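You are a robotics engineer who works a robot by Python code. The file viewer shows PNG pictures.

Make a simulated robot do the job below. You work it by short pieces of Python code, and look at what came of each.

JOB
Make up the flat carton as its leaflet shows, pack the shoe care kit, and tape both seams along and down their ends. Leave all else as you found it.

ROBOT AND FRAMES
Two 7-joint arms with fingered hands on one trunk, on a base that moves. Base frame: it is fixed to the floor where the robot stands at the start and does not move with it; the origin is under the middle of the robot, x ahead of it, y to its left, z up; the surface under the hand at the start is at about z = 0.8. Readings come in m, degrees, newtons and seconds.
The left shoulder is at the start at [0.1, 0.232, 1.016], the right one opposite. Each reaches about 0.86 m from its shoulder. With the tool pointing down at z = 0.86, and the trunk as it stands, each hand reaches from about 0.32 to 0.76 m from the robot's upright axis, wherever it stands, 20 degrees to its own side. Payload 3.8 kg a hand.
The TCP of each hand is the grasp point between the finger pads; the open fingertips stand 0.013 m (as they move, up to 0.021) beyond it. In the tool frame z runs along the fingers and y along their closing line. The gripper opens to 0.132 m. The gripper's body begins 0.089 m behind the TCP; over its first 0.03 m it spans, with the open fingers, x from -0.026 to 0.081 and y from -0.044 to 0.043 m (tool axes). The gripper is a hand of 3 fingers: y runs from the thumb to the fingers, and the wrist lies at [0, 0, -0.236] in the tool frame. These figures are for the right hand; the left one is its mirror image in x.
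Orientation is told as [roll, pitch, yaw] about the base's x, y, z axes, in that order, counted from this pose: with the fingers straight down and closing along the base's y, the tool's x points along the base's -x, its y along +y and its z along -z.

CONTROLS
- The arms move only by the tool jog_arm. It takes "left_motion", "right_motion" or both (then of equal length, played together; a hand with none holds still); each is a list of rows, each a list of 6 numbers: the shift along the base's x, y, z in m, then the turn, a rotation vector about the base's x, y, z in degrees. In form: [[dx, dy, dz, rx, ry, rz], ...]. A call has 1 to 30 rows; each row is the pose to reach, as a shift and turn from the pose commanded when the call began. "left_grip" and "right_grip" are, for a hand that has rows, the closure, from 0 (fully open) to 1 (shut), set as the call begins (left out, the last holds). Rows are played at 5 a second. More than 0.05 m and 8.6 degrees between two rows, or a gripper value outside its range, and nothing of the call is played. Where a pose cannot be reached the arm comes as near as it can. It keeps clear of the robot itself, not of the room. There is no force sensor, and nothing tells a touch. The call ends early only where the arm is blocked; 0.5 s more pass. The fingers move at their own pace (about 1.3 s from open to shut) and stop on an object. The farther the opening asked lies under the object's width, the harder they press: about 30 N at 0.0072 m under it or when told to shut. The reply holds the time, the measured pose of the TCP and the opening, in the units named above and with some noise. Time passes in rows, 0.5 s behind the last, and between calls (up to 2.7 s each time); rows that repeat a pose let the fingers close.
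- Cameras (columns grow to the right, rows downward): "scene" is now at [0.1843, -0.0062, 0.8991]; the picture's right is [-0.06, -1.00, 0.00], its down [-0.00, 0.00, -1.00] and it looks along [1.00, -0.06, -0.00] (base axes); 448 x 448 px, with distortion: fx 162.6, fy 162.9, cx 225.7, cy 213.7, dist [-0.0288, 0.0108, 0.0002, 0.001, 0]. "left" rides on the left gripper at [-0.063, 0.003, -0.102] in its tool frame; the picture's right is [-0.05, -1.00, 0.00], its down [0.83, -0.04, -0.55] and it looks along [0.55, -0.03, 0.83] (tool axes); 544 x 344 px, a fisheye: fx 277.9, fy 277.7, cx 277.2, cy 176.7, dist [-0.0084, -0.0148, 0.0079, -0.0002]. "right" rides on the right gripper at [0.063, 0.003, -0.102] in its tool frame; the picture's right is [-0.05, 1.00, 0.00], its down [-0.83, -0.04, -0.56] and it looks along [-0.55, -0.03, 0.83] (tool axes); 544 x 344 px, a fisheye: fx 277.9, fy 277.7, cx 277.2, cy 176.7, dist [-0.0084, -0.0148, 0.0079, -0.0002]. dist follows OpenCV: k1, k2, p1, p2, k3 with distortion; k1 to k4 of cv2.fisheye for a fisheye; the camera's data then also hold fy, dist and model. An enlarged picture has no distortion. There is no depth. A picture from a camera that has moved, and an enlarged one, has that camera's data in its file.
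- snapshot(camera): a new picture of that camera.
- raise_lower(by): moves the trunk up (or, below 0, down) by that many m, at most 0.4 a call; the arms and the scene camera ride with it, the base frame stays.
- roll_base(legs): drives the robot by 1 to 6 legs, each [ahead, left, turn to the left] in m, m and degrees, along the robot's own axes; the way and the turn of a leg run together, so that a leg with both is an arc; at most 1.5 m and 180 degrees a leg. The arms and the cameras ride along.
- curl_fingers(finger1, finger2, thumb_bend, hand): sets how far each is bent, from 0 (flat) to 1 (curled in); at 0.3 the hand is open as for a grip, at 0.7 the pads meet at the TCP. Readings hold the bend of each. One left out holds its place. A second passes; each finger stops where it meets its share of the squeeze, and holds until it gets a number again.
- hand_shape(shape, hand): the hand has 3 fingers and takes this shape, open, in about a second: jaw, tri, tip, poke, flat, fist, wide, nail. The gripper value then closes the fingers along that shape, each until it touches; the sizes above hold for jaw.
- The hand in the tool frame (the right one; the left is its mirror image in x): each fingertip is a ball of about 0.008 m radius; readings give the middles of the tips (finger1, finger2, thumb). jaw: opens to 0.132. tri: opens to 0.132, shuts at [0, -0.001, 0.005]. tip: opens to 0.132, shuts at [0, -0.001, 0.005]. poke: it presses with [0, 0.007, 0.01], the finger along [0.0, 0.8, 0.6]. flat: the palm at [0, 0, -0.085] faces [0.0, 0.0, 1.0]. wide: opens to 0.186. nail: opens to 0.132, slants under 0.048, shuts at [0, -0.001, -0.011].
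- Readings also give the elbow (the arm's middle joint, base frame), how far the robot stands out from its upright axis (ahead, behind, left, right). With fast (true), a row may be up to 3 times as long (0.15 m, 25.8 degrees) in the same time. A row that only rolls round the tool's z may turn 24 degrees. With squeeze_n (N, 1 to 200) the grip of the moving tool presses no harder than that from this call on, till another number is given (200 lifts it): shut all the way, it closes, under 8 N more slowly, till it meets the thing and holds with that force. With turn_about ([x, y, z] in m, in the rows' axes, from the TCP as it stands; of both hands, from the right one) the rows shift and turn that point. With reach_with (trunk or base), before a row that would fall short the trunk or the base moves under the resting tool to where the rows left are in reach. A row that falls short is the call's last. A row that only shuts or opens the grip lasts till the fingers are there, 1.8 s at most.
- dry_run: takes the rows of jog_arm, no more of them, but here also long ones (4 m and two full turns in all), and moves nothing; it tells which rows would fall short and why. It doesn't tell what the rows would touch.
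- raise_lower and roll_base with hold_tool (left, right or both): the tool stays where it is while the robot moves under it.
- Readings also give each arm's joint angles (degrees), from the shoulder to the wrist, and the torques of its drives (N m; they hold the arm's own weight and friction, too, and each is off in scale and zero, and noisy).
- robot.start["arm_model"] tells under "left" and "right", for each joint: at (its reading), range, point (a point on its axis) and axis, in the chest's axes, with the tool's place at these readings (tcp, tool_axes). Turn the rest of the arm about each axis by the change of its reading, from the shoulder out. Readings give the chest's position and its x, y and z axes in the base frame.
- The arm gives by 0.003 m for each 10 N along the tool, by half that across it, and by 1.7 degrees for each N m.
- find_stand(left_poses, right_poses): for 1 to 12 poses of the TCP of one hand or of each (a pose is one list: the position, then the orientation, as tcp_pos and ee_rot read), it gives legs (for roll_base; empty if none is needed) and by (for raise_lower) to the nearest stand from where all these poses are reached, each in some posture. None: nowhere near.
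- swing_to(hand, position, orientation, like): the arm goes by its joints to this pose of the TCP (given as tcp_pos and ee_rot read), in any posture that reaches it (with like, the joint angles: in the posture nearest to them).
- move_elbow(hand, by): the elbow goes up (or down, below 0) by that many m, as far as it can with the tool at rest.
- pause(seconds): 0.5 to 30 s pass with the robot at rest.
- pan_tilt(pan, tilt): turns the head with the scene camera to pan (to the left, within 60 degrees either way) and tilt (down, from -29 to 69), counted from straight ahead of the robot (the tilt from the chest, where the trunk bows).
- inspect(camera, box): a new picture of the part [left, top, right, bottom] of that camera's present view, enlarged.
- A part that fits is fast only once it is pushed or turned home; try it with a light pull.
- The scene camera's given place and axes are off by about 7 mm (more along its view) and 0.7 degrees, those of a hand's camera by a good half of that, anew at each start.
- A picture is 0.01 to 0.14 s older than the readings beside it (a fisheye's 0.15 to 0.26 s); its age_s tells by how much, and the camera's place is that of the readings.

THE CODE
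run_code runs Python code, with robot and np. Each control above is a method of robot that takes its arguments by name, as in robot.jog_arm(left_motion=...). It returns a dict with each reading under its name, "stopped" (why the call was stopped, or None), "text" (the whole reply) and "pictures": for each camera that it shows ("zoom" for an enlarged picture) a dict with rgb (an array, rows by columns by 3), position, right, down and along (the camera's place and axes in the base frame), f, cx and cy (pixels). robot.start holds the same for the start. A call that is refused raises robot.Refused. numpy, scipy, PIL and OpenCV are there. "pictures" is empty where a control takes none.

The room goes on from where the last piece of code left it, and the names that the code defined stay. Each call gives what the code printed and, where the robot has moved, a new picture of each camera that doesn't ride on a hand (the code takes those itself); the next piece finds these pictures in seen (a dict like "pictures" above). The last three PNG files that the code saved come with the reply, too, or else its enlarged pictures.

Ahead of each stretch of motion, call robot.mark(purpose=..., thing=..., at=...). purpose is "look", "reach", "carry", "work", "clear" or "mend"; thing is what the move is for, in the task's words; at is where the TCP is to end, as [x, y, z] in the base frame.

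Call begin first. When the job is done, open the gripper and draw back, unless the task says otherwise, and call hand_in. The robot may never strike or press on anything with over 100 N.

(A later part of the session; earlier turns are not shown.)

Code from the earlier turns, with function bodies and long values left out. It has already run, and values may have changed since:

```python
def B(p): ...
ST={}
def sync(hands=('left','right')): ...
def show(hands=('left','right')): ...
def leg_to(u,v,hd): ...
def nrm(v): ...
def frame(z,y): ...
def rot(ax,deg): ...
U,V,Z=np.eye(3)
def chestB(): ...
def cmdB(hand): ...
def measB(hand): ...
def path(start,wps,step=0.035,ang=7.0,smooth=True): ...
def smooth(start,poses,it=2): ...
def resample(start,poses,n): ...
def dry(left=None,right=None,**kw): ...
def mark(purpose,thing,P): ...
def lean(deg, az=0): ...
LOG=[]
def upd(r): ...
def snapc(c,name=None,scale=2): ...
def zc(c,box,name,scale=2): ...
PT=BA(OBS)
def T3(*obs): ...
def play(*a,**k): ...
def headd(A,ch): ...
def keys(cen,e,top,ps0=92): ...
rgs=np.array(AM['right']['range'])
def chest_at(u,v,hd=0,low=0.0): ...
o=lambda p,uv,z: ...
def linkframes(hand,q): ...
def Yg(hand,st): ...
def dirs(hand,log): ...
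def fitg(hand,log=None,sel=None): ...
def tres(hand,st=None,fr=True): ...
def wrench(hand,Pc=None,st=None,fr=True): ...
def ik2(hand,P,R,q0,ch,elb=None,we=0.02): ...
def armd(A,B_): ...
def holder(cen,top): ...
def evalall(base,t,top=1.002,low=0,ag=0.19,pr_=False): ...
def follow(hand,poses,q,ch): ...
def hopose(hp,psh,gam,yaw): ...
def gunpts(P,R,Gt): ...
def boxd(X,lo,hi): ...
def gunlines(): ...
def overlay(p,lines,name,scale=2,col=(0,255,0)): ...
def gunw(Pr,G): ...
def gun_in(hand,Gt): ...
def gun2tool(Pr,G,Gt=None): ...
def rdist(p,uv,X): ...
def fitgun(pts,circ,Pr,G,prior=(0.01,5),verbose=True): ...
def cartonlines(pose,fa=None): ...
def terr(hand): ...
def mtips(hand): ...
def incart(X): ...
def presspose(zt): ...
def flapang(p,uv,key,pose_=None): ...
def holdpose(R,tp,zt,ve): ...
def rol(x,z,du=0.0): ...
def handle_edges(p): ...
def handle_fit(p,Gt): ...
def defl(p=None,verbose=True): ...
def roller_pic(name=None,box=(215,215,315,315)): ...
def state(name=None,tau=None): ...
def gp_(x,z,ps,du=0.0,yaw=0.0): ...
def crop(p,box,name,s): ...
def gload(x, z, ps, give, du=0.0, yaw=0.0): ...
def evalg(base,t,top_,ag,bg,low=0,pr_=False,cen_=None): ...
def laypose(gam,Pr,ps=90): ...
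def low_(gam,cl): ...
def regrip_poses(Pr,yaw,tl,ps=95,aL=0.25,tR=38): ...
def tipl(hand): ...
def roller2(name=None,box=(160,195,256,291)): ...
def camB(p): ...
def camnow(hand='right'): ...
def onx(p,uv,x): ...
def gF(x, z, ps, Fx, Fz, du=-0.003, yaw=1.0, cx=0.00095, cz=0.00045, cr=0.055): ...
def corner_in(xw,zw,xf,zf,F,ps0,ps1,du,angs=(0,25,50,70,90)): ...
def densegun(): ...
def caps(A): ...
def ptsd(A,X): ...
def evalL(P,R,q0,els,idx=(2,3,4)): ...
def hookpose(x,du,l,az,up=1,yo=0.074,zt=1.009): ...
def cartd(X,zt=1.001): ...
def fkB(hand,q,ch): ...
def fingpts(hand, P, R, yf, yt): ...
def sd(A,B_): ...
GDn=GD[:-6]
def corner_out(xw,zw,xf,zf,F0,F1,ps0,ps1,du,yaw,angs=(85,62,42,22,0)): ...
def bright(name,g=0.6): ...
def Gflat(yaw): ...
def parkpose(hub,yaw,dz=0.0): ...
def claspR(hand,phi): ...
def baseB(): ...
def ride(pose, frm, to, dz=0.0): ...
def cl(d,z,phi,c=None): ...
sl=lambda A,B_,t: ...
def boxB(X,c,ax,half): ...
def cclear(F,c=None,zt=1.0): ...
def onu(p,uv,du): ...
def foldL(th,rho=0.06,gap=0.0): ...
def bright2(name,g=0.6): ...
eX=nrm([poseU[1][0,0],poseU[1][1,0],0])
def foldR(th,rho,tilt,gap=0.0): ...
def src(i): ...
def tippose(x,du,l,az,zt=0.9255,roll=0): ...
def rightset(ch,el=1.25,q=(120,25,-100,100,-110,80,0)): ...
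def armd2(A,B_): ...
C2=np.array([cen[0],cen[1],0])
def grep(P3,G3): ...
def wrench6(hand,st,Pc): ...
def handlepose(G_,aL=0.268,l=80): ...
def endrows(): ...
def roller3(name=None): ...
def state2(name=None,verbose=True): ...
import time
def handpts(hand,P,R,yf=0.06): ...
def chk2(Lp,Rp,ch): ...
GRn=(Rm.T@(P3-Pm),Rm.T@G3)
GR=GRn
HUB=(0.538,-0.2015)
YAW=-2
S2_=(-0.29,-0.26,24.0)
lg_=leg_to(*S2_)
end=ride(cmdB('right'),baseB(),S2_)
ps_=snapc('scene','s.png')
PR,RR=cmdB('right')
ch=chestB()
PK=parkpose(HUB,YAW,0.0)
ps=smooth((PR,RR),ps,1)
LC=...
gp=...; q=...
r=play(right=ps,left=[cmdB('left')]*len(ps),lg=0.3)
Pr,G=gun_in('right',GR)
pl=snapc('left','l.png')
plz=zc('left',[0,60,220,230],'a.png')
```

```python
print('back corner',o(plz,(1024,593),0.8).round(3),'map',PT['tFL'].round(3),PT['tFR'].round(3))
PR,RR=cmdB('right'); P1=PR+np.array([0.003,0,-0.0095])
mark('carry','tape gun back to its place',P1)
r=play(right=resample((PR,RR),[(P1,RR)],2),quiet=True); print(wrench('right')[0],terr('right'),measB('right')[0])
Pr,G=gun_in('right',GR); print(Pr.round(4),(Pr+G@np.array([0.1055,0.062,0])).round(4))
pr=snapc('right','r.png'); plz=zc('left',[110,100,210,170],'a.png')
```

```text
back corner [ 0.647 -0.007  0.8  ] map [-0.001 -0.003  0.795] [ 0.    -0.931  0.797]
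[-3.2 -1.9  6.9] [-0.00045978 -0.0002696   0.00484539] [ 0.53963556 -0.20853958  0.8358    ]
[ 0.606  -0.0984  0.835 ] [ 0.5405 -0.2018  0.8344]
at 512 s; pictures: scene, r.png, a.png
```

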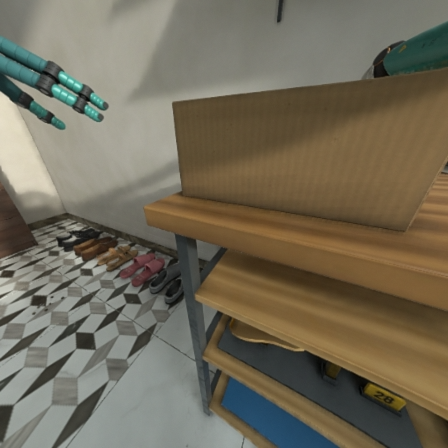

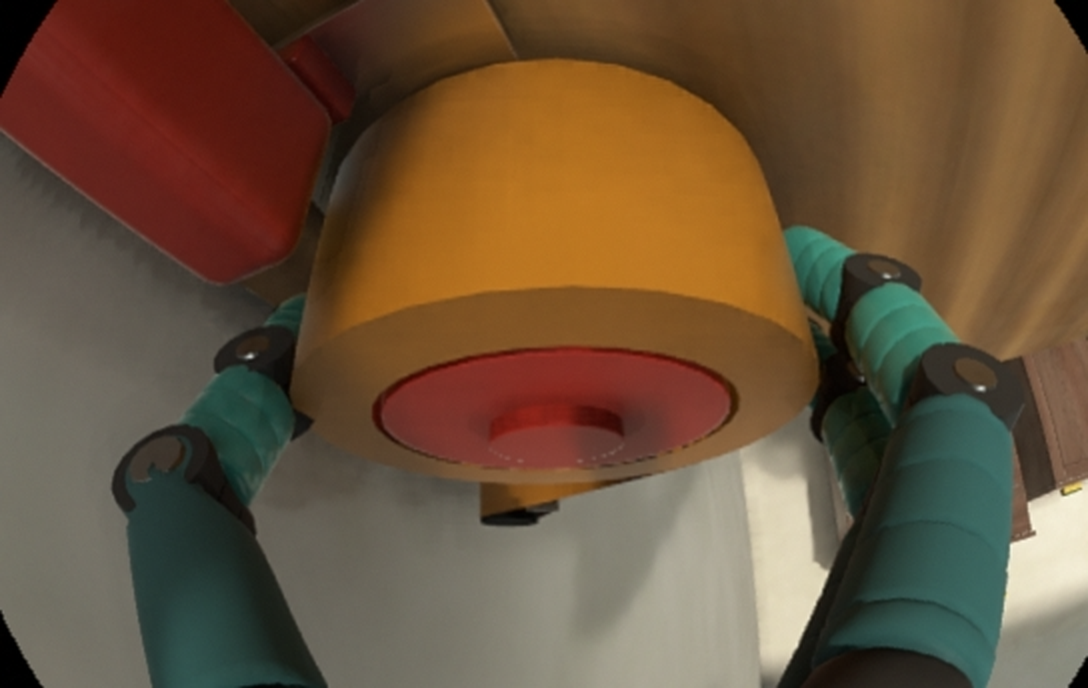

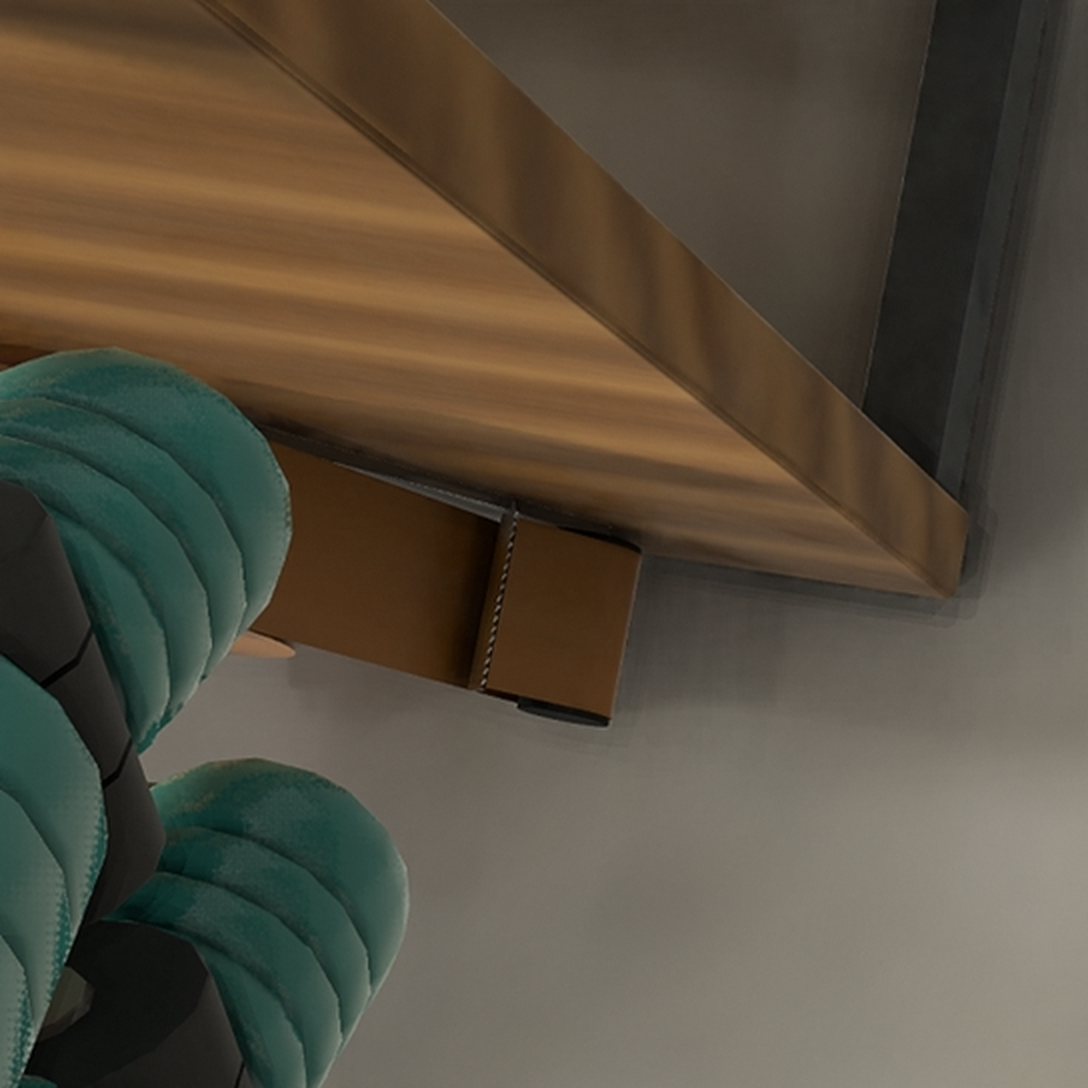

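```python
print(rgs.T)
def Rk(turn,l): return rot(Z,turn)@frame(lean(l),-U)
S=baseB()
t0=time.time()
for low in(0.0,0.06):
  ch=chest_at(*S,low=low)
  for sg in(1,-1):
    q=[110,30,-70,40,-70,80,60]; print('low',low,'sg',sg)
    for P,tn,l in(((0.30,-0.62,1.12),0,30),((0.45,-0.69,1.08),0,30),((0.475,-0.69,1.038),0,28),((0.42,-0.68,1.09),0,20),((0.32,-0.64,1.095),30,17),((0.29,-0.62,1.095),90,15),((0.22,-0.58,1.095),150,15),((0.125,-0.495,1.07),180,17),((0.183,-0.495,1.035),180,26),((0.21,-0.495,1.09),180,22)):
        s=ik2('right',np.array(P),Rk(sg*tn,l),q,ch,elb=1.3,we=0.005); q=s['q']; print('  ',P,tn,q,s['ep'],s['m'],s['A']['el'].round(2),s['A']['wr'].round(2))
print(time.time()-t0)
for L_ in LOG[:1]+[L_ for L_ in LOG if 50<L_['time_s']<72]: print(L_['time_s'],L_['right_joint angles'],L_['right_gripper_width'],B(L_['right_tcp_pos']).round(3))
```

```text
[[ -66.  -23. -147.    2. -164. -115. -172.]
 [ 170.  147.  147.  144.  164.  115.  172.]]
low 0.0 sg 1
   (0.3, -0.62, 1.12) 0 [ 93. 123. -82. 109. -87.  67.  35.] 0.0 24 [-0.08 -0.75  1.3 ] [ 0.18 -0.62  1.32]
   (0.45, -0.69, 1.08) 0 [ 84.  99. -83.  63. -77.  60.   8.] 0.0 48 [ 0.03 -0.7   1.28] [ 0.33 -0.69  1.28]
   (0.475, -0.69, 1.038) 0 [ 81.  91. -85.  51. -72.  58.   2.] 0.0 49 [ 0.07 -0.67  1.26] [ 0.36 -0.69  1.25]
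   (0.42, -0.68, 1.09) 0 [ 89.  97. -84.  59. -77.  74.   7.] 0.0 41 [ 0.04 -0.69  1.28] [ 0.34 -0.68  1.31]
   (0.32, -0.64, 1.095) 30 [ 86. 113. -79.  85. -68.  76. -14.] 0.0 34 [-0.03 -0.73  1.3 ] [ 0.26 -0.67  1.32]
   (0.29, -0.62, 1.095) 90 [ 88. 107. -81.  75. -59.  91. -76.] 0.0 24 [-0.01 -0.72  1.29] [ 0.29 -0.68  1.32]
   (0.22, -0.58, 1.095) 150 [  98.  107.  -88.   89.  -60.  101. -122.] 0.0 14 [-0.   -0.72  1.3 ] [ 0.27 -0.61  1.32]
   (0.125, -0.495, 1.07) 180 [ 101.  107.  -88.  116.  -59.   97. -126.] 0.0 18 [-0.01 -0.72  1.3 ] [ 0.19 -0.5   1.3 ]
   (0.183, -0.495, 1.035) 180 [ 102.   94. -101.   95.  -55.   98. -138.] 0.0 17 [ 0.05 -0.67  1.3 ] [ 0.29 -0.5   1.25]
   (0.21, -0.495, 1.09) 180 [ 115.   93. -108.   89.  -55.  103. -140.] 0.0 12 [ 0.05 -0.66  1.32] [ 0.3  -0.5   1.31]
low 0.0 sg -1
   (0.3, -0.62, 1.12) 0 [ 93. 123. -82. 109. -87.  67.  35.] 0.0 24 [-0.08 -0.75  1.3 ] [ 0.18 -0.62  1.32]
   (0.45, -0.69, 1.08) 0 [ 84.  99. -83.  63. -77.  60.   8.] 0.0 48 [ 0.03 -0.7   1.28] [ 0.33 -0.69  1.28]
   (0.475, -0.69, 1.038) 0 [ 81.  91. -85.  51. -72.  58.   2.] 0.0 49 [ 0.07 -0.67  1.26] [ 0.36 -0.69  1.25]
   (0.42, -0.68, 1.09) 0 [ 89.  97. -84.  59. -77.  74.   7.] 0.0 41 [ 0.04 -0.69  1.28] [ 0.34 -0.68  1.31]
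   (0.32, -0.64, 1.095) 30 [ 90. 109. -80.  92. -87.  84.  59.] 0.0 31 [-0.01 -0.72  1.3 ] [ 0.26 -0.61  1.32]
   (0.29, -0.62, 1.095) 90 [ 110.  100. -100.   88.  -84.   99.  121.] 0.0 16 [ 0.02 -0.69  1.31] [ 0.29 -0.56  1.32]
   (0.22, -0.58, 1.095) 150 [ 144.   93. -147.   84.  -60.   98.  172.] 0.0241 0 [ 0.02 -0.67  1.36] [ 0.3  -0.56  1.32]
   (0.125, -0.495, 1.07) 180 [ 129.   88. -147.   81.  -33.   96.  172.] 0.1403 0 [ 0.05 -0.65  1.34] [ 0.32 -0.57  1.24]
   (0.183, -0.495, 1.035) 180 [ 117.   75. -147.   67.  -27.   98.  172.] 0.0982 0 [ 0.1  -0.59  1.33] [ 0.37 -0.54  1.21]
   (0.21, -0.495, 1.09) 180 [ 122.   72. -147.   57.  -29.  107.  172.] 0.0959 0 [ 0.1  -0.57  1.34] [ 0.39 -0.54  1.28]
low 0.06 sg 1
   (0.3, -0.62, 1.12) 0 [100. 128. -70. 107. -82.  78.  31.] 0.0 19 [-0.08 -0.74  1.24] [ 0.18 -0.62  1.32]
   (0.45, -0.69, 1.08) 0 [ 97. 106. -78.  64. -80.  70.   7.] 0.0 41 [ 0.04 -0.7   1.23] [ 0.33 -0.69  1.28]
   (0.475, -0.69, 1.038) 0 [ 97.  99. -85.  55. -76.  66.   3.] 0.0 48 [ 0.07 -0.68  1.22] [ 0.36 -0.69  1.25]
   (0.42, -0.68, 1.09) 0 [110. 103. -87.  60. -80.  84.   6.] 0.0 31 [ 0.05 -0.68  1.24] [ 0.34 -0.68  1.31]
   (0.32, -0.64, 1.095) 30 [ 93. 118. -69.  83. -68.  87. -14.] 0.0 28 [-0.02 -0.73  1.24] [ 0.26 -0.67  1.32]
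   (0.29, -0.62, 1.095) 90 [ 81. 112. -56.  74. -60. 101. -75.] 0.0 14 [ 0.   -0.71  1.24] [ 0.29 -0.68  1.32]
   (0.22, -0.58, 1.095) 150 [  24.  126.  -14.   84.  -43.  100. -130.] 0.0 15 [-0.02 -0.68  1.31] [ 0.27 -0.61  1.32]
   (0.125, -0.495, 1.07) 180 [  36.  126.  -14.  112.  -43.   97. -134.] 0.0 18 [-0.03 -0.69  1.3 ] [ 0.19 -0.5   1.3 ]
   (0.183, -0.495, 1.035) 180 [ 109.  102.  -89.   98.  -54.  109. -133.] 0.0 6 [ 0.05 -0.68  1.23] [ 0.29 -0.5   1.25]
   (0.21, -0.495, 1.09) 180 [ 137.   98. -112.   90.  -54.  113. -136.] 0.0 2 [ 0.06 -0.66  1.27] [ 0.3  -0.5   1.31]
low 0.06 sg -1
   (0.3, -0.62, 1.12) 0 [100. 128. -70. 107. -82.  78.  31.] 0.0 19 [-0.08 -0.74  1.24] [ 0.18 -0.62  1.32]
   (0.45, -0.69, 1.08) 0 [ 97. 106. -78.  64. -80.  70.   7.] 0.0 41 [ 0.04 -0.7   1.23] [ 0.33 -0.69  1.28]
   (0.475, -0.69, 1.038) 0 [ 97.  99. -85.  55. -76.  66.   3.] 0.0 48 [ 0.07 -0.68  1.22] [ 0.36 -0.69  1.25]
   (0.42, -0.68, 1.09) 0 [110. 103. -87.  60. -80.  84.   6.] 0.0 31 [ 0.05 -0.68  1.24] [ 0.34 -0.68  1.31]
   (0.32, -0.64, 1.095) 30 [ 92. 114. -64.  91. -85.  94.  56.] 0.0 21 [-0.01 -0.72  1.24] [ 0.26 -0.61  1.32]
   (0.29, -0.62, 1.095) 90 [127. 106. -98.  88. -86. 111. 119.] 0.0 4 [ 0.03 -0.69  1.25] [ 0.29 -0.56  1.32]
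   (0.22, -0.58, 1.095) 150 [ 166.   99. -147.   82.  -65.  113.  172.] 0.0323 0 [ 0.03 -0.67  1.29] [ 0.31 -0.56  1.32]
   (0.125, -0.495, 1.07) 180 [ 146.   90. -147.   75.  -38.  111.  172.] 0.1613 0 [ 0.07 -0.64  1.29] [ 0.35 -0.56  1.24]
   (0.183, -0.495, 1.035) 180 [ 133.   80. -147.   64.  -33.  110.  172.] 0.1156 0 [ 0.11 -0.59  1.28] [ 0.4  -0.54  1.21]
   (0.21, -0.495, 1.09) 180 [ 139.   77. -147.   56.  -35.  115.  172.] 0.1084 0 [ 0.1  -0.57  1.3 ] [ 0.4  -0.53  1.28]
3.633759021759033
32.3 [102.4, 85.0, -79.3, 101.8, 112.5, -90.9, -50.4] 0.0025 [ 0.19  -0.703  1.093]
50.8 [106.4, 85.2, -79.2, 102.5, 115.0, -93.8, -48.3] 0.0023 [ 0.178 -0.693  1.123]
54.3 [106.4, 85.2, -79.2, 102.5, 114.9, -93.8, -48.3] 0.0022 [ 0.178 -0.693  1.123]
55.3 [106.3, 85.1, -79.3, 102.4, 114.9, -93.7, -48.4] 0.0022 [ 0.178 -0.692  1.123]
57.7 [106.5, 85.2, -79.2, 102.5, 115.0, -93.8, -48.3] 0.0022 [ 0.179 -0.692  1.124]
60.2 [106.4, 85.2, -79.3, 102.5, 115.0, -93.8, -48.3] 0.0022 [ 0.179 -0.692  1.124]
62.7 [106.4, 85.2, -79.3, 102.5, 115.0, -93.8, -48.3] 0.0022 [ 0.179 -0.693  1.124]
67.4 [100.7, 65.5, -90.3, 78.2, 72.8, -45.3, 47.6] 0.0 [ 0.472 -0.691  1.088]
70.0 [105.8, 80.0, -87.2, 95.5, 88.5, -67.0, 69.7] 0.0334 [ 0.341 -0.722  1.109]
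at 512 s; pictures: none, as the robot has not moved
```

```python
PR,RR=cmdB('right'); ch=chestB()
Rpick=Rk(3.4,29); Pw=np.array([0.305,-0.56,0.965])
Rp=path((PR,RR),[(PR-RR[:,2]*0.085,RR,0.03),(np.array([0.40,-0.30,0.955]),sl(RR,Rpick,0.25),0.04),(np.array([0.31,-0.40,0.965]),sl(RR,Rpick,0.65),0.04),(Pw,Rpick,0.04)],ang=8); Rp=smooth((PR,RR),Rp,1); print(len(Rp))
GPK=gun_in('right',GR); gp=GPK[0]+GDn@GPK[1].T; gp4=np.c_[gp,0*gp[:,0]]
def leafpts(P,yaw,ang=30):
    # P: middle of the top edge; yaw 0: facing the robot; ang: board from the vertical
    L=[]
    for s in np.linspace(-0.212,0.212,12):
        for t in np.linspace(0,1,9): L+=[[-0.151*t,s,-0.264*t],[-0.151+0.195*t,s,-0.264]]
    for s in(-0.12,0.12):
        for t in np.linspace(0,1,7): L+=[[-0.035+0.075*t,s,-0.06-0.204*t]]
    L=np.array(L)@rot(V,ang-30).T@rot(Z,yaw).T+P; return np.c_[L,np.full(len(L),0.002)]
LB=leafpts(np.array([0.462,-0.69,1.064]),183.4); print(LB[:,:3].min(0),LB[:,:3].max(0), leafpts(np.zeros(3),0,13)[[16,17],:3])
q=ST['right_joint angles']
for P,R in Rp:
    s=ik2('right',P,R,q,ch,elb=1.05,we=0.005); q=s['q']; A=s['A']; F=fingpts('right',P,R,0.07,0.07)
    fa=np.c_[A['el']+(A['wr']-A['el'])*np.linspace(0,1,10)[:,None],np.full(10,0.05)]
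    print(P.round(3),q,s['m'],'gun %.3f leaf %.3f arm-leaf %.3f cart %.3f umax %.3f'%(sd(F,gp4),sd(F,LB),sd(fa,LB),cclear(F,zt=0.915),(F[:,0]+F[:,3]).max()),A['el'].round(2))
r=dry(right=Rp)
```

```text
16
[ 0.4055045  -0.90423632  0.8       ] [ 0.62530717 -0.46941789  1.064     ] [[-0.06721589 -0.212      -0.29661258]
 [ 0.11926354 -0.212      -0.2396001 ]]
[ 0.535 -0.222  0.855] [109.  58. -55.  36. -81.  76.  46.] 34 gun 0.010 leaf 0.100 arm-leaf 0.067 cart 0.219 umax 0.612 [ 0.22 -0.44  1.02]
[ 0.531 -0.235  0.88 ] [112.  62. -64.  39. -74.  76.  48.] 37 gun 0.020 leaf 0.090 arm-leaf 0.054 cart 0.214 umax 0.608 [ 0.22 -0.46  1.04]
[ 0.519 -0.249  0.901] [114.  67. -68.  47. -71.  75.  50.] 40 gun 0.039 leaf 0.081 arm-leaf 0.049 cart 0.202 umax 0.596 [ 0.21 -0.49  1.06]
[ 0.494 -0.262  0.917] [114.  74. -68.  60. -72.  75.  56.] 40 gun 0.056 leaf 0.078 arm-leaf 0.054 cart 0.177 umax 0.572 [ 0.2  -0.52  1.07]
[ 0.463 -0.274  0.93 ] [113.  81. -67.  72. -74.  75.  62.] 40 gun 0.072 leaf 0.085 arm-leaf 0.071 cart 0.146 umax 0.540 [ 0.19 -0.55  1.08]
[ 0.431 -0.287  0.942] [113.  86. -64.  83. -76.  76.  66.] 39 gun 0.096 leaf 0.094 arm-leaf 0.094 cart 0.119 umax 0.509 [ 0.17 -0.58  1.09]
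[ 0.402 -0.303  0.952] [112.  91. -62.  92. -77.  78.  69.] 37 gun 0.121 leaf 0.101 arm-leaf 0.118 cart 0.099 umax 0.480 [ 0.15 -0.6   1.09]
[ 0.378 -0.325  0.958] [111.  97. -60.  99. -78.  79.  70.] 36 gun 0.148 leaf 0.108 arm-leaf 0.138 cart 0.086 umax 0.455 [ 0.14 -0.63  1.1 ]
[ 0.355 -0.35   0.96 ] [109. 102. -58. 106. -79.  80.  69.] 35 gun 0.169 leaf 0.107 arm-leaf 0.158 cart 0.084 umax 0.432 [ 0.11 -0.65  1.1 ]
[ 0.332 -0.375  0.962] [107. 108. -55. 113. -79.  80.  68.] 31 gun 0.190 leaf 0.101 arm-leaf 0.180 cart 0.095 umax 0.409 [ 0.09 -0.67  1.11]
[ 0.315 -0.402  0.964] [105. 114. -55. 117. -79.  80.  65.] 27 gun 0.207 leaf 0.098 arm-leaf 0.198 cart 0.117 umax 0.391 [ 0.06 -0.68  1.12]
[ 0.309 -0.432  0.965] [109. 119. -59. 120. -79.  79.  61.] 24 gun 0.218 leaf 0.090 arm-leaf 0.207 cart 0.148 umax 0.384 [ 0.04 -0.7   1.13]
[ 0.308 -0.464  0.965] [115. 123. -66. 121. -81.  79.  55.] 23 gun 0.228 leaf 0.084 arm-leaf 0.213 cart 0.181 umax 0.382 [ 0.01 -0.71  1.12]
[ 0.307 -0.496  0.965] [121. 127. -72. 121. -83.  79.  49.] 20 gun 0.242 leaf 0.087 arm-leaf 0.220 cart 0.215 umax 0.380 [-0.01 -0.72  1.12]
[ 0.306 -0.528  0.965] [125. 131. -77. 121. -85.  79.  43.] 16 gun 0.258 leaf 0.089 arm-leaf 0.226 cart 0.248 umax 0.378 [-0.03 -0.73  1.11]
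[ 0.305 -0.56   0.965] [128. 135. -80. 121. -87.  79.  37.] 12 gun 0.276 leaf 0.092 arm-leaf 0.233 cart 0.283 umax 0.377 [-0.05 -0.73  1.1 ]
every row is in reach
right fingertips at the last pose, as now bent (base frame): [[0.66, -0.35, 0.933], [0.654, -0.327, 0.931], [0.754, -0.32, 0.989]]
at 512 s; pictures: scene
```

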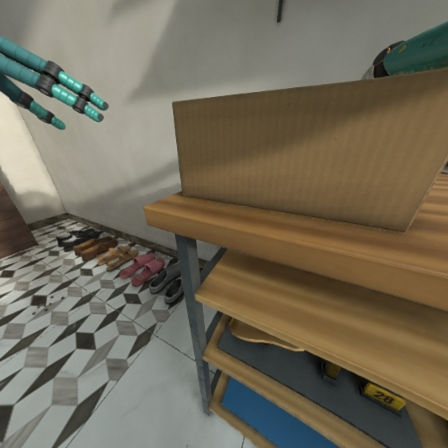

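```python
up=nrm(-RR[:,2]+Z*1.0)
Rp=path((PR,RR),[(PR+up*0.08,RR,0.028),(np.array([0.40,-0.28,0.955]),sl(RR,Rpick,0.25),0.04),(np.array([0.31,-0.40,0.965]),sl(RR,Rpick,0.65),0.04),(Pw,Rpick,0.04)],ang=8); Rp=smooth((PR,RR),Rp,1)
print([round(float(sd(fingpts('right',P,R,0.07,0.07),gp4)),3) for P,R in Rp[:5]])
r=dry(right=Rp)
if 'every row is in reach' in r['text']:
    mark('clear','tape gun',Rp[2][0])
    r=play(right=[(PR,RR)],rg=0.06,quiet=True); print(ST['right_gripper_width'])
    if ST['right_gripper_width']>0.118 and not r['stopped']:
        mark('reach','leaflet, to put it back',Pw)
        r=play(right=Rp)
        if not r['stopped']:
            r=upd(robot.raise_lower(by=ST['trunk travel left (down, up)'][1]-0.003)); print(r['stopped']); sync(); show()
    pr=snapc('right','r.png'); pl=snapc('left','l.png'); ps_=snapc('scene','s.png')
```

```text
[0.01, 0.016, 0.037, 0.05, 0.066]
every row is in reach
right fingertips at the last pose, as now bent (base frame): [[0.66, -0.35, 0.933], [0.654, -0.327, 0.931], [0.754, -0.32, 0.989]]
0.1244
t 517.1 stopped: None | base uv [-0.292 -0.254] hd 25.1 chest [-0.246 -0.232  1.017]
  right P [ 0.3052 -0.5629  0.9623] z [ 0.48  0.03 -0.87] y [-0.87 -0.06 -0.48] w 0.1239 bend [0.32, 0.33, 0.32] q [91.9, 142.1, -59.8, 119.5, -73.6, 60.6, 32.3] elb [-0.08 -0.71  1.17] ('err', array([ 0.0002, -0.0029, -0.0027]))
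None
t 519.6 stopped: None | base uv [-0.292 -0.254] hd 25.1 chest [-0.305 -0.261  1.182]
  left P [0.0645 0.215  1.0735] z [ 0.78 -0.08 -0.62] y [-0.02 -0.99  0.11] w 0.1297 bend [0.3, 0.31, 0.31] q [38.2, 80.6, -17.3, 118.1, 77.9, -52.5, -67.3] elb [-0.41  0.29  1.15] ('err', array([0., 0., 0.]))
  right P [ 0.3067 -0.5607  1.1238] z [ 0.48  0.03 -0.87] y [-0.87 -0.06 -0.48] w 0.1239 bend [0.32, 0.33, 0.32] q [43.2, 123.6, -34.6, 109.4, -77.5, 60.3, 37.6] elb [-0.06 -0.72  1.35] ('err', array([0., 0., 0.]))
at 520 s; pictures: scene, r.png, l.png, s.png
```

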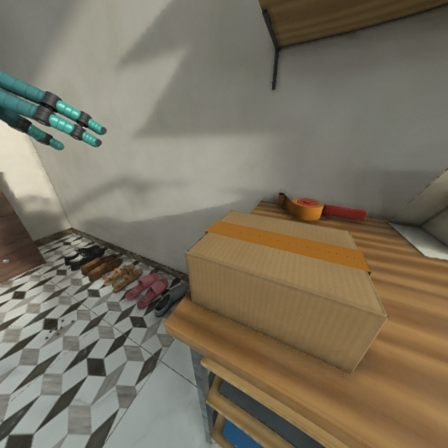

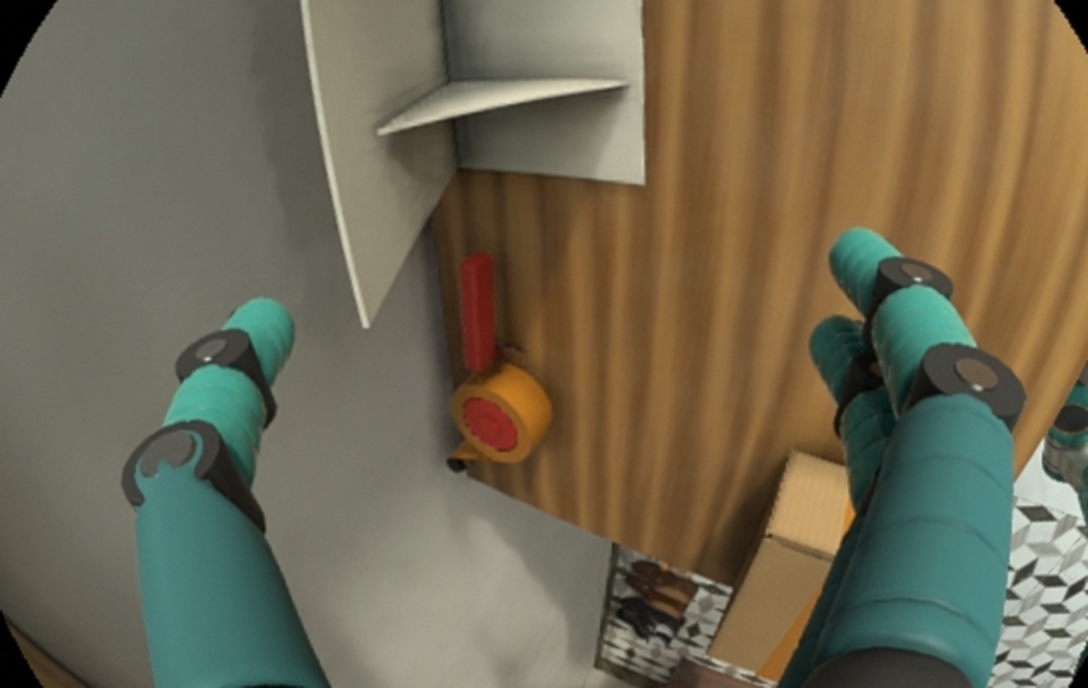

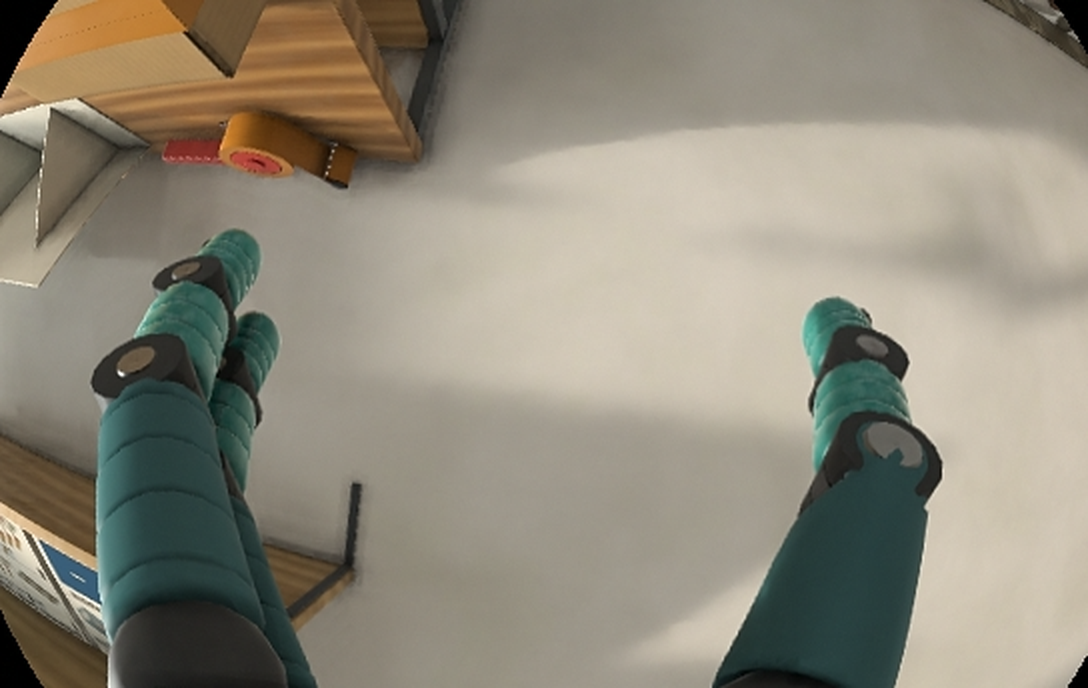

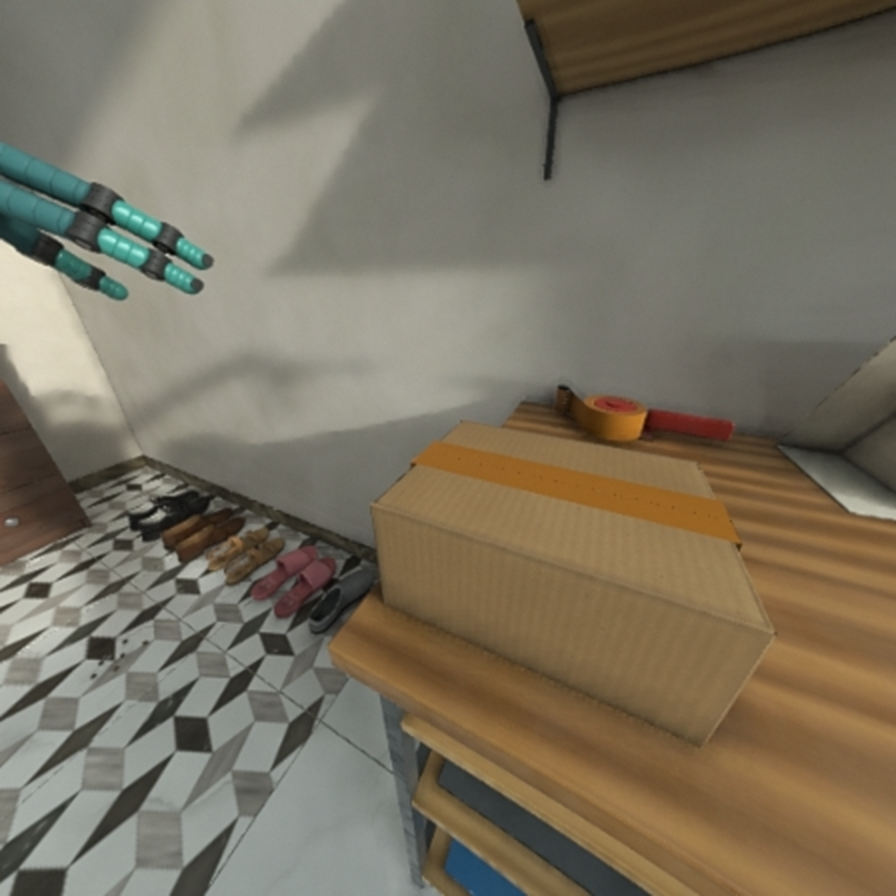

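```python
print('leaflet corner',T3((pr,(366,327)),(pl,(38,286))))
print('edge',[o(pr,uv,1.064).round(3) for uv in[(366,327),(330,175),(304,2)]])
print('base',o(pr,(644,184),0.803).round(3),o(pr,(642,2),0.803).round(3),o(pr,(458,168),0.803).round(3))
print('hub',T3((pr,(490,423)),(pl,(254,162)),(ps_,(617,404))),'was',PT['hub'].round(3),'roller',T3((pr,(455,465)),(pl,(337,185)),(ps_,(563,387))),'was',PT['roller'].round(3))
print('carton right far bottom',o(pr,(791,449),0.8).round(3),'top',o(pr,(767,537),0.915).round(3),'near right bottom',o(ps_,(701,746),0.8).round(3),'top',o(ps_,(775,633),0.912).round(3))
print('leaflet top corners at first',PT['lTL'].round(3),PT['lTR'].round(3))
print('shelf',T3((ps_,(557,97)),(pl,(350,568))), [o(pl,uv,1.345).round(3) for uv in[(0,490),(100,575)]],[o(ps_,uv,1.345).round(3) for uv in[(531,22)]])
```

```text
leaflet corner (array([ 0.4473, -0.4815,  1.0644]), 0.0006)
edge [array([ 0.447, -0.482,  1.064]), array([ 0.453, -0.56 ,  1.064]), array([ 0.458, -0.638,  1.064])]
base [ 0.405 -0.487  0.803] [ 0.414 -0.635  0.803] [ 0.596 -0.474  0.803]
hub (array([ 0.5456, -0.205 ,  0.8527]), 0.0032) was [ 0.544 -0.201  0.857] roller (array([ 0.6093, -0.1003,  0.8541]), 0.0041) was [ 0.6   -0.097  0.856]
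carton right far bottom [ 0.232 -0.268  0.8  ] top [ 0.23  -0.271  0.915] near right bottom [ 0.053 -0.268  0.8  ] top [ 0.054 -0.268  0.912]
leaflet top corners at first [ 0.2   -0.261  1.066] [ 0.199 -0.681  1.066]
shelf (array([ 0.6631, -0.0124,  1.3678]), 0.0024) [array([ 0.408, -0.481,  1.345]), array([ 0.349, -0.193,  1.345])] [array([ 0.423, -0.021,  1.345])]
at 520 s; pictures: none, as the robot has not moved
```

```python
Tt=np.array([0.462,-0.692,1.064]); yw=4.0; dB=rot(Z,yw)@lean(30)
PR,RR=cmdB('right'); ch=chestB()
Rg=Rk(yw,26); Pg=Tt+dB*0.033
Rp=path((PR,RR),[(np.array([0.405,-0.675,1.105]),Rk(yw,31),0.035),(Tt-dB*0.022,Rk(yw,31),0.025),(Pg,Rg,0.019)],ang=6); Rp=smooth((PR,RR),Rp,1)
LB=leafpts(Tt,180+yw); LE=np.c_[Tt+np.linspace(-0.21,0.21,85)[:,None]*(rot(Z,yw)@V),np.full(85,0.002)]
q=ST['right_joint angles']
def shelfd(F): return (np.hypot(np.maximum(0,0.40-F[:,0]),np.maximum(0,1.345-F[:,2]))-F[:,3]).min()
for P,R in Rp:
    s=ik2('right',P,R,q,ch,elb=1.33,we=0.005); q=s['q']; F=fingpts('right',P,R,0.04,0.04)
    print(P.round(3),q,s['m'],'edge %.3f shelf %.3f'%(sd(F,LE),shelfd(F)),s['A']['el'].round(2))
r=dry(right=Rp)
if 'every row is in reach' in r['text']:
    mark('reach','leaflet, to put it back',Pg)
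    r=play(right=Rp,rg=0.5); print(ST['right_fingertips'],wrench('right')[0])
    pr=snapc('right','r.png'); pl=snapc('left','l.png')
```

```text
[ 0.326 -0.584  1.12 ] [ 51. 120. -43. 105. -79.  61.  33.] 27 edge 0.105 shelf 0.132 [-0.05 -0.73  1.33]
[ 0.346 -0.606  1.116] [ 53. 118. -46.  99. -79.  61.  28.] 29 edge 0.089 shelf 0.122 [-0.05 -0.73  1.32]
[ 0.366 -0.629  1.113] [ 53. 116. -47.  93. -78.  60.  22.] 31 edge 0.074 shelf 0.107 [-0.04 -0.73  1.31]
[ 0.385 -0.652  1.109] [ 52. 113. -47.  86. -77.  60.  17.] 34 edge 0.061 shelf 0.093 [-0.03 -0.73  1.3 ]
[ 0.404 -0.671  1.104] [ 53. 110. -48.  79. -77.  61.  12.] 37 edge 0.050 shelf 0.077 [-0.01 -0.73  1.29]
[ 0.42  -0.681  1.098] [ 58. 107. -52.  73. -78.  62.   8.] 40 edge 0.040 shelf 0.064 [ 0.   -0.72  1.28]
[ 0.436 -0.687  1.09 ] [ 65. 104. -59.  68. -78.  62.   6.] 43 edge 0.034 shelf 0.054 [ 0.02 -0.71  1.27]
[ 0.449 -0.691  1.081] [ 72. 101. -68.  63. -77.  61.   3.] 46 edge 0.031 shelf 0.047 [ 0.03 -0.7   1.27]
[ 0.46  -0.692  1.067] [ 79.  97. -76.  58. -74.  61.  -0.] 50 edge 0.030 shelf 0.045 [ 0.05 -0.69  1.26]
[ 0.469 -0.691  1.051] [ 82.  94. -83.  52. -71.  61.  -3.] 50 edge 0.032 shelf 0.048 [ 0.06 -0.68  1.26]
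[ 0.478 -0.691  1.035] [ 84.  89. -87.  45. -67.  61.  -6.] 43 edge 0.037 shelf 0.055 [ 0.08 -0.66  1.25]
every row is in reach
right fingertips at the last pose, as now bent (base frame): [[0.832, -0.461, 1.003], [0.828, -0.437, 1.003], [0.954, -0.424, 1.066]]
t 522.3 stopped: None | base uv [-0.292 -0.254] hd 25.1 chest [-0.306 -0.261  1.182]
  right P [ 0.4759 -0.69    1.0377] z [ 0.44  0.03 -0.9 ] y [-0.9  -0.06 -0.44] w 0.066 bend [0.5, 0.5, 0.5] q [60.1, 84.9, -38.7, 45.6, -93.6, 73.3, -3.7] elb [ 0.08 -0.67  1.21] ('err', array([-0.0026,  0.0008,  0.0023]))
[[0.012, 0.0401, 0.0056], [-0.0125, 0.0408, 0.0045], [-0.0007, -0.0427, 0.0036]] [-2.  -0.1  2.8]
at 522 s; pictures: scene, r.png, l.png
```

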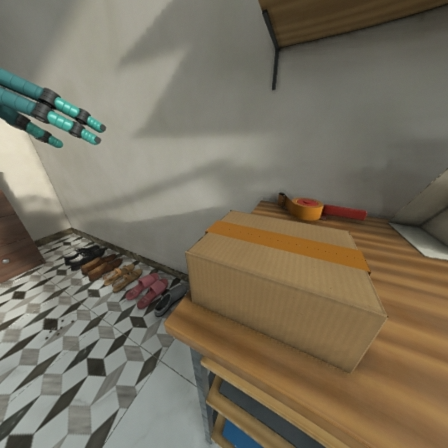

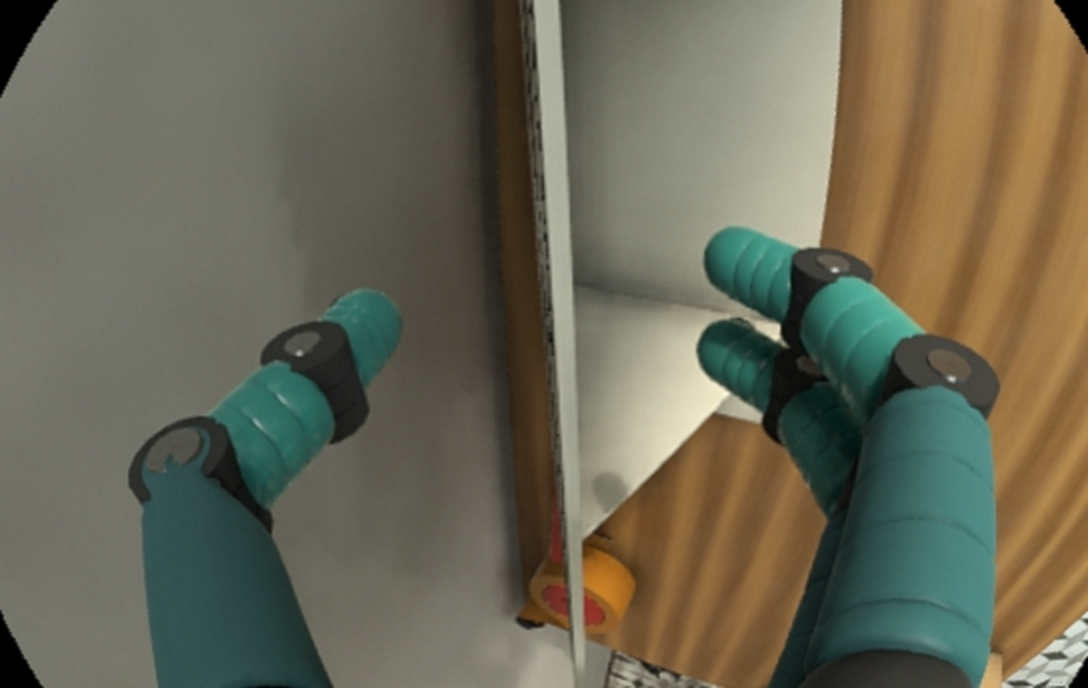

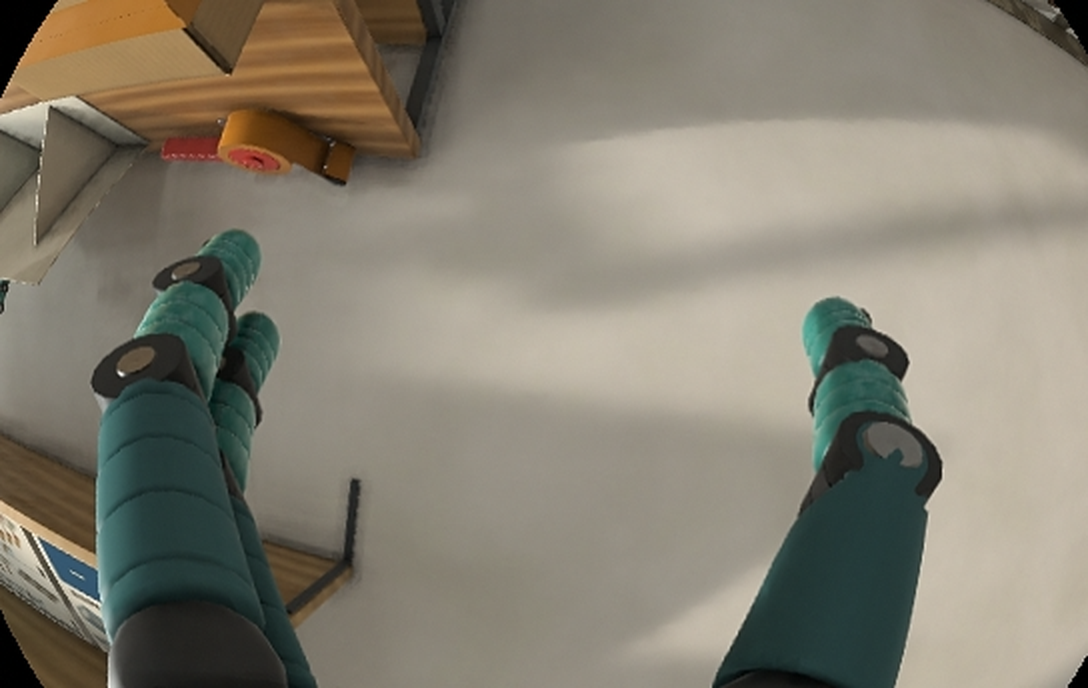

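```python
PR,RR=cmdB('right'); ch=chestB()
KEY=[((0.455,-0.69,1.07),4,26,0.014),((0.41,-0.68,1.092),6,22,0.022),((0.335,-0.645,1.095),35,18,0.03),((0.29,-0.62,1.095),90,15,0.03),((0.225,-0.575,1.095),145,15,0.03),((0.15,-0.515,1.09),176,15,0.025),((0.128,-0.499,1.078),180,15,0.014)]
Rp=path((PR,RR),[(np.array(P),Rk(tn,l),s_) for P,tn,l,s_ in KEY],ang=7); Rp=smooth((PR,RR),Rp,2); print(len(Rp))
q=ST['right_joint angles']
def leaf_in(P,R,ang):
    tn=np.degrees(np.arctan2(-R[1,1],-R[0,1])); d=rot(Z,tn)@lean(ang); return leafpts(P-d*0.031,180+tn,ang),tn
for P,R in Rp:
    s=ik2('right',P,R,q,ch,elb=1.22,we=0.005); q=s['q']; A=s['A']; F=fingpts('right',P,R,0.01,0.01)
    L=np.vstack([leaf_in(P,R,a)[0] for a in(10,26)]); tn=leaf_in(P,R,13)[1]
    fa=np.c_[np.vstack([A['el']+(A['wr']-A['el'])*np.linspace(0,1,10)[:,None],A['sh']+(A['el']-A['sh'])*np.linspace(0,1,10)[:,None]]),np.full(20,0.05)]
    print(P.round(3),round(tn),q,s['m'],'u %.2f..%.2f vmin %.3f zmin %.3f gun %.2f cart %.3f arm %.2f shelf %.3f'%(L[:,0].min(),L[:,0].max(),L[:,1].min(),L[:,2].min(),sd(L,gp4),cclear(L,C2-eX*0.0075,zt=0.915),sd(fa,L),shelfd(F)))
r=dry(right=Rp[:30]); r=dry(right=Rp[::2]+[Rp[-1]])
```

```text
35
[ 0.471 -0.691  1.047] 4 [ 62.  88. -46.  48. -88.  72.  -3.] 43 u 0.32..0.60 vmin -0.912 zmin 0.778 gun 0.08 cart 0.237 arm 0.15 shelf 0.046
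[ 0.462 -0.69   1.058] 4 [ 64.  91. -49.  52. -86.  71.  -1.] 44 u 0.31..0.60 vmin -0.911 zmin 0.789 gun 0.08 cart 0.233 arm 0.15 shelf 0.039
[ 0.452 -0.689  1.068] 4 [ 64.  94. -51.  55. -84.  72.   0.] 43 u 0.30..0.59 vmin -0.910 zmin 0.799 gun 0.07 cart 0.229 arm 0.15 shelf 0.034
[ 0.44  -0.686  1.077] 5 [ 64.  96. -51.  58. -83.  73.   1.] 42 u 0.29..0.58 vmin -0.909 zmin 0.808 gun 0.07 cart 0.224 arm 0.15 shelf 0.033
[ 0.425 -0.683  1.084] 6 [ 63.  98. -51.  62. -82.  75.   2.] 40 u 0.27..0.56 vmin -0.908 zmin 0.815 gun 0.07 cart 0.220 arm 0.15 shelf 0.035
[ 0.41  -0.679  1.089] 8 [ 62. 101. -50.  65. -80.  76.   1.] 39 u 0.24..0.56 vmin -0.908 zmin 0.820 gun 0.08 cart 0.219 arm 0.15 shelf 0.041
[ 0.395 -0.673  1.092] 12 [ 59. 103. -48.  68. -77.  76.  -2.] 39 u 0.22..0.56 vmin -0.909 zmin 0.823 gun 0.10 cart 0.217 arm 0.15 shelf 0.049
[ 0.38  -0.666  1.093] 18 [ 56. 105. -46.  71. -73.  76.  -7.] 39 u 0.19..0.56 vmin -0.910 zmin 0.824 gun 0.13 cart 0.212 arm 0.15 shelf 0.057
[ 0.365 -0.659  1.094] 23 [ 53. 108. -44.  74. -70.  76. -12.] 39 u 0.15..0.56 vmin -0.908 zmin 0.825 gun 0.16 cart 0.199 arm 0.15 shelf 0.066
[ 0.351 -0.652  1.094] 29 [ 51. 110. -44.  76. -66.  76. -17.] 37 u 0.13..0.56 vmin -0.904 zmin 0.825 gun 0.18 cart 0.181 arm 0.15 shelf 0.073
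[ 0.339 -0.646  1.095] 35 [ 51. 111. -45.  78. -63.  76. -23.] 36 u 0.10..0.56 vmin -0.899 zmin 0.826 gun 0.20 cart 0.158 arm 0.15 shelf 0.079
[ 0.33  -0.642  1.095] 42 [ 52. 112. -46.  78. -61.  77. -30.] 35 u 0.09..0.56 vmin -0.891 zmin 0.826 gun 0.21 cart 0.144 arm 0.15 shelf 0.080
[ 0.324 -0.639  1.095] 49 [ 52. 112. -47.  78. -60.  79. -37.] 35 u 0.07..0.56 vmin -0.881 zmin 0.826 gun 0.21 cart 0.142 arm 0.15 shelf 0.080
[ 0.318 -0.636  1.095] 56 [ 53. 111. -46.  77. -59.  81. -44.] 34 u 0.07..0.56 vmin -0.868 zmin 0.826 gun 0.21 cart 0.149 arm 0.15 shelf 0.078
[ 0.312 -0.633  1.095] 63 [ 53. 111. -46.  77. -58.  83. -51.] 32 u 0.06..0.56 vmin -0.852 zmin 0.826 gun 0.20 cart 0.159 arm 0.15 shelf 0.076
[ 0.307 -0.629  1.095] 69 [ 53. 110. -46.  76. -58.  85. -57.] 30 u 0.06..0.55 vmin -0.832 zmin 0.826 gun 0.19 cart 0.173 arm 0.15 shelf 0.074
[ 0.301 -0.626  1.095] 76 [ 54. 109. -46.  76. -58.  88. -64.] 27 u 0.06..0.54 vmin -0.809 zmin 0.826 gun 0.17 cart 0.189 arm 0.15 shelf 0.071
[ 0.295 -0.623  1.095] 83 [ 57. 109. -48.  76. -58.  90. -70.] 25 u 0.07..0.52 vmin -0.784 zmin 0.826 gun 0.14 cart 0.207 arm 0.14 shelf 0.069
[ 0.289 -0.619  1.095] 90 [ 61. 108. -52.  76. -58.  92. -75.] 23 u 0.08..0.50 vmin -0.756 zmin 0.826 gun 0.12 cart 0.227 arm 0.13 shelf 0.067
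[ 0.282 -0.614  1.095] 97 [ 66. 108. -57.  77. -58.  93. -81.] 22 u 0.06..0.51 vmin -0.776 zmin 0.826 gun 0.10 cart 0.231 arm 0.13 shelf 0.067
[ 0.274 -0.609  1.095] 104 [ 71. 108. -62.  78. -58.  94. -87.] 21 u 0.04..0.51 vmin -0.792 zmin 0.826 gun 0.11 cart 0.222 arm 0.12 shelf 0.068
[ 0.266 -0.603  1.095] 111 [ 77. 108. -67.  80. -58.  96. -92.] 19 u 0.03..0.51 vmin -0.806 zmin 0.826 gun 0.13 cart 0.207 arm 0.12 shelf 0.069
[ 0.258 -0.597  1.095] 118 [ 82. 108. -72.  81. -58.  97. -97.] 18 u 0.01..0.51 vmin -0.817 zmin 0.826 gun 0.14 cart 0.185 arm 0.12 shelf 0.070
[ 0.249 -0.592  1.095] 124 [  87.  108.  -76.   83.  -58.   98. -102.] 17 u 0.01..0.50 vmin -0.825 zmin 0.826 gun 0.15 cart 0.158 arm 0.12 shelf 0.072
[ 0.241 -0.586  1.095] 131 [  91.  108.  -80.   85.  -59.   99. -107.] 16 u 0.00..0.49 vmin -0.829 zmin 0.826 gun 0.15 cart 0.127 arm 0.13 shelf 0.075
[ 0.233 -0.58   1.095] 138 [  94.  108.  -83.   87.  -59.  100. -112.] 15 u 0.00..0.48 vmin -0.830 zmin 0.826 gun 0.14 cart 0.092 arm 0.13 shelf 0.078
[ 0.222 -0.573  1.095] 145 [  96.  108.  -85.   90.  -59.  100. -116.] 15 u 0.00..0.46 vmin -0.825 zmin 0.825 gun 0.13 cart 0.064 arm 0.13 shelf 0.084
[ 0.21  -0.563  1.094] 151 [  97.  109.  -85.   94.  -60.  101. -119.] 14 u 0.00..0.43 vmin -0.814 zmin 0.825 gun 0.13 cart 0.050 arm 0.14 shelf 0.093
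[ 0.195 -0.551  1.093] 157 [  97.  109.  -84.   98.  -59.  101. -121.] 14 u 0.00..0.40 vmin -0.799 zmin 0.824 gun 0.15 cart 0.039 arm 0.14 shelf 0.105
[ 0.18  -0.539  1.092] 164 [  97.  109.  -82.  102.  -59.  101. -123.] 14 u 0.01..0.37 vmin -0.781 zmin 0.823 gun 0.18 cart 0.030 arm 0.14 shelf 0.117
[ 0.165 -0.527  1.091] 169 [  97.  109.  -81.  107.  -59.  101. -125.] 14 u 0.01..0.34 vmin -0.761 zmin 0.822 gun 0.19 cart 0.024 arm 0.14 shelf 0.130
[ 0.153 -0.518  1.089] 174 [  97.  109.  -81.  110.  -59.  101. -126.] 14 u 0.01..0.31 vmin -0.742 zmin 0.820 gun 0.20 cart 0.021 arm 0.14 shelf 0.142
[ 0.143 -0.51   1.086] 177 [  97.  109.  -80.  113.  -59.  100. -126.] 15 u 0.01..0.29 vmin -0.729 zmin 0.817 gun 0.22 cart 0.019 arm 0.14 shelf 0.152
[ 0.135 -0.504  1.082] 179 [  96.  109.  -79.  115.  -59.  100. -126.] 15 u 0.01..0.28 vmin -0.719 zmin 0.813 gun 0.22 cart 0.016 arm 0.14 shelf 0.161
[ 0.128 -0.499  1.078] 180 [  95.  109.  -78.  117.  -59.   99. -126.] 16 u 0.01..0.27 vmin -0.711 zmin 0.809 gun 0.23 cart 0.013 arm 0.14 shelf 0.169
every row is in reach
right fingertips at the last pose, as now bent (base frame): [[0.613, -0.319, 1.079], [0.61, -0.343, 1.079], [0.532, -0.318, 1.102]]
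every row is in reach
right fingertips at the last pose, as now bent (base frame): [[0.553, -0.275, 1.065], [0.557, -0.299, 1.065], [0.475, -0.297, 1.088]]
at 522 s; pictures: scene
```

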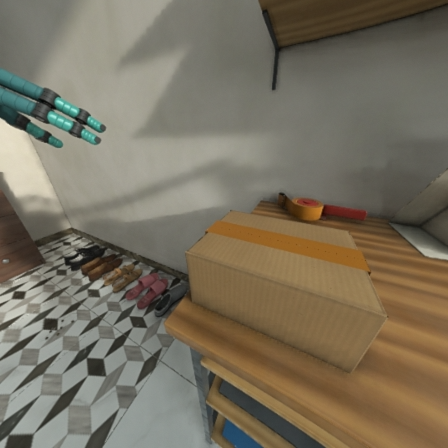

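```python
KEY=[((0.455,-0.69,1.07),4,26,0.014),((0.41,-0.678,1.095),6,22,0.02)]
Rp1=smooth((PR,RR),path((PR,RR),[(np.array(P),Rk(tn,l),s_) for P,tn,l,s_ in KEY],ang=7),1)
mark('carry','leaflet back to its place',Rp1[-1][0])
r=play(right=[(PR,RR)],rg=1.0,quiet=True); print(ST['right_gripper_width'],ST['right_fingertips'],wrench('right')[0])
if ST['right_gripper_width']>0.006:
    r=play(right=[(PR,RR)],rg=1.0,quiet=True); print(ST['right_gripper_width'],ST['right_fingertips'])
if ST['right_gripper_width']<0.006:
    r=play(right=Rp1); print(ST['right_fingertips'],wrench('right')[0])
pr=snapc('right','r.png'); pl=snapc('left','l.png'); pz=zc('scene',[348,120,448,280],'s.png')
```

```text
0.0 [[0.0116, 0.006, 0.004], [-0.0118, 0.0065, 0.0049], [0.0001, -0.0075, 0.003]] [-1.8 -0.3  0.8]
t 526.9 stopped: None | base uv [-0.292 -0.254] hd 25.1 chest [-0.306 -0.261  1.182]
  right P [ 0.4084 -0.6796  1.098 ] z [ 0.38  0.04 -0.93] y [-0.92 -0.09 -0.38] w 0.0 bend [0.71, 0.71, 0.71] q [54.1, 98.7, -35.8, 64.7, -85.1, 80.3, 4.2] elb [ 0.03 -0.71  1.25] ('err', array([-0.0016, -0.0016,  0.003 ]))
[[0.0116, 0.006, 0.004], [-0.0118, 0.0065, 0.0049], [0.0001, -0.0075, 0.003]] [-1.  -0.8 -0. ]
at 527 s; pictures: scene, r.png, l.png, s.png
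```

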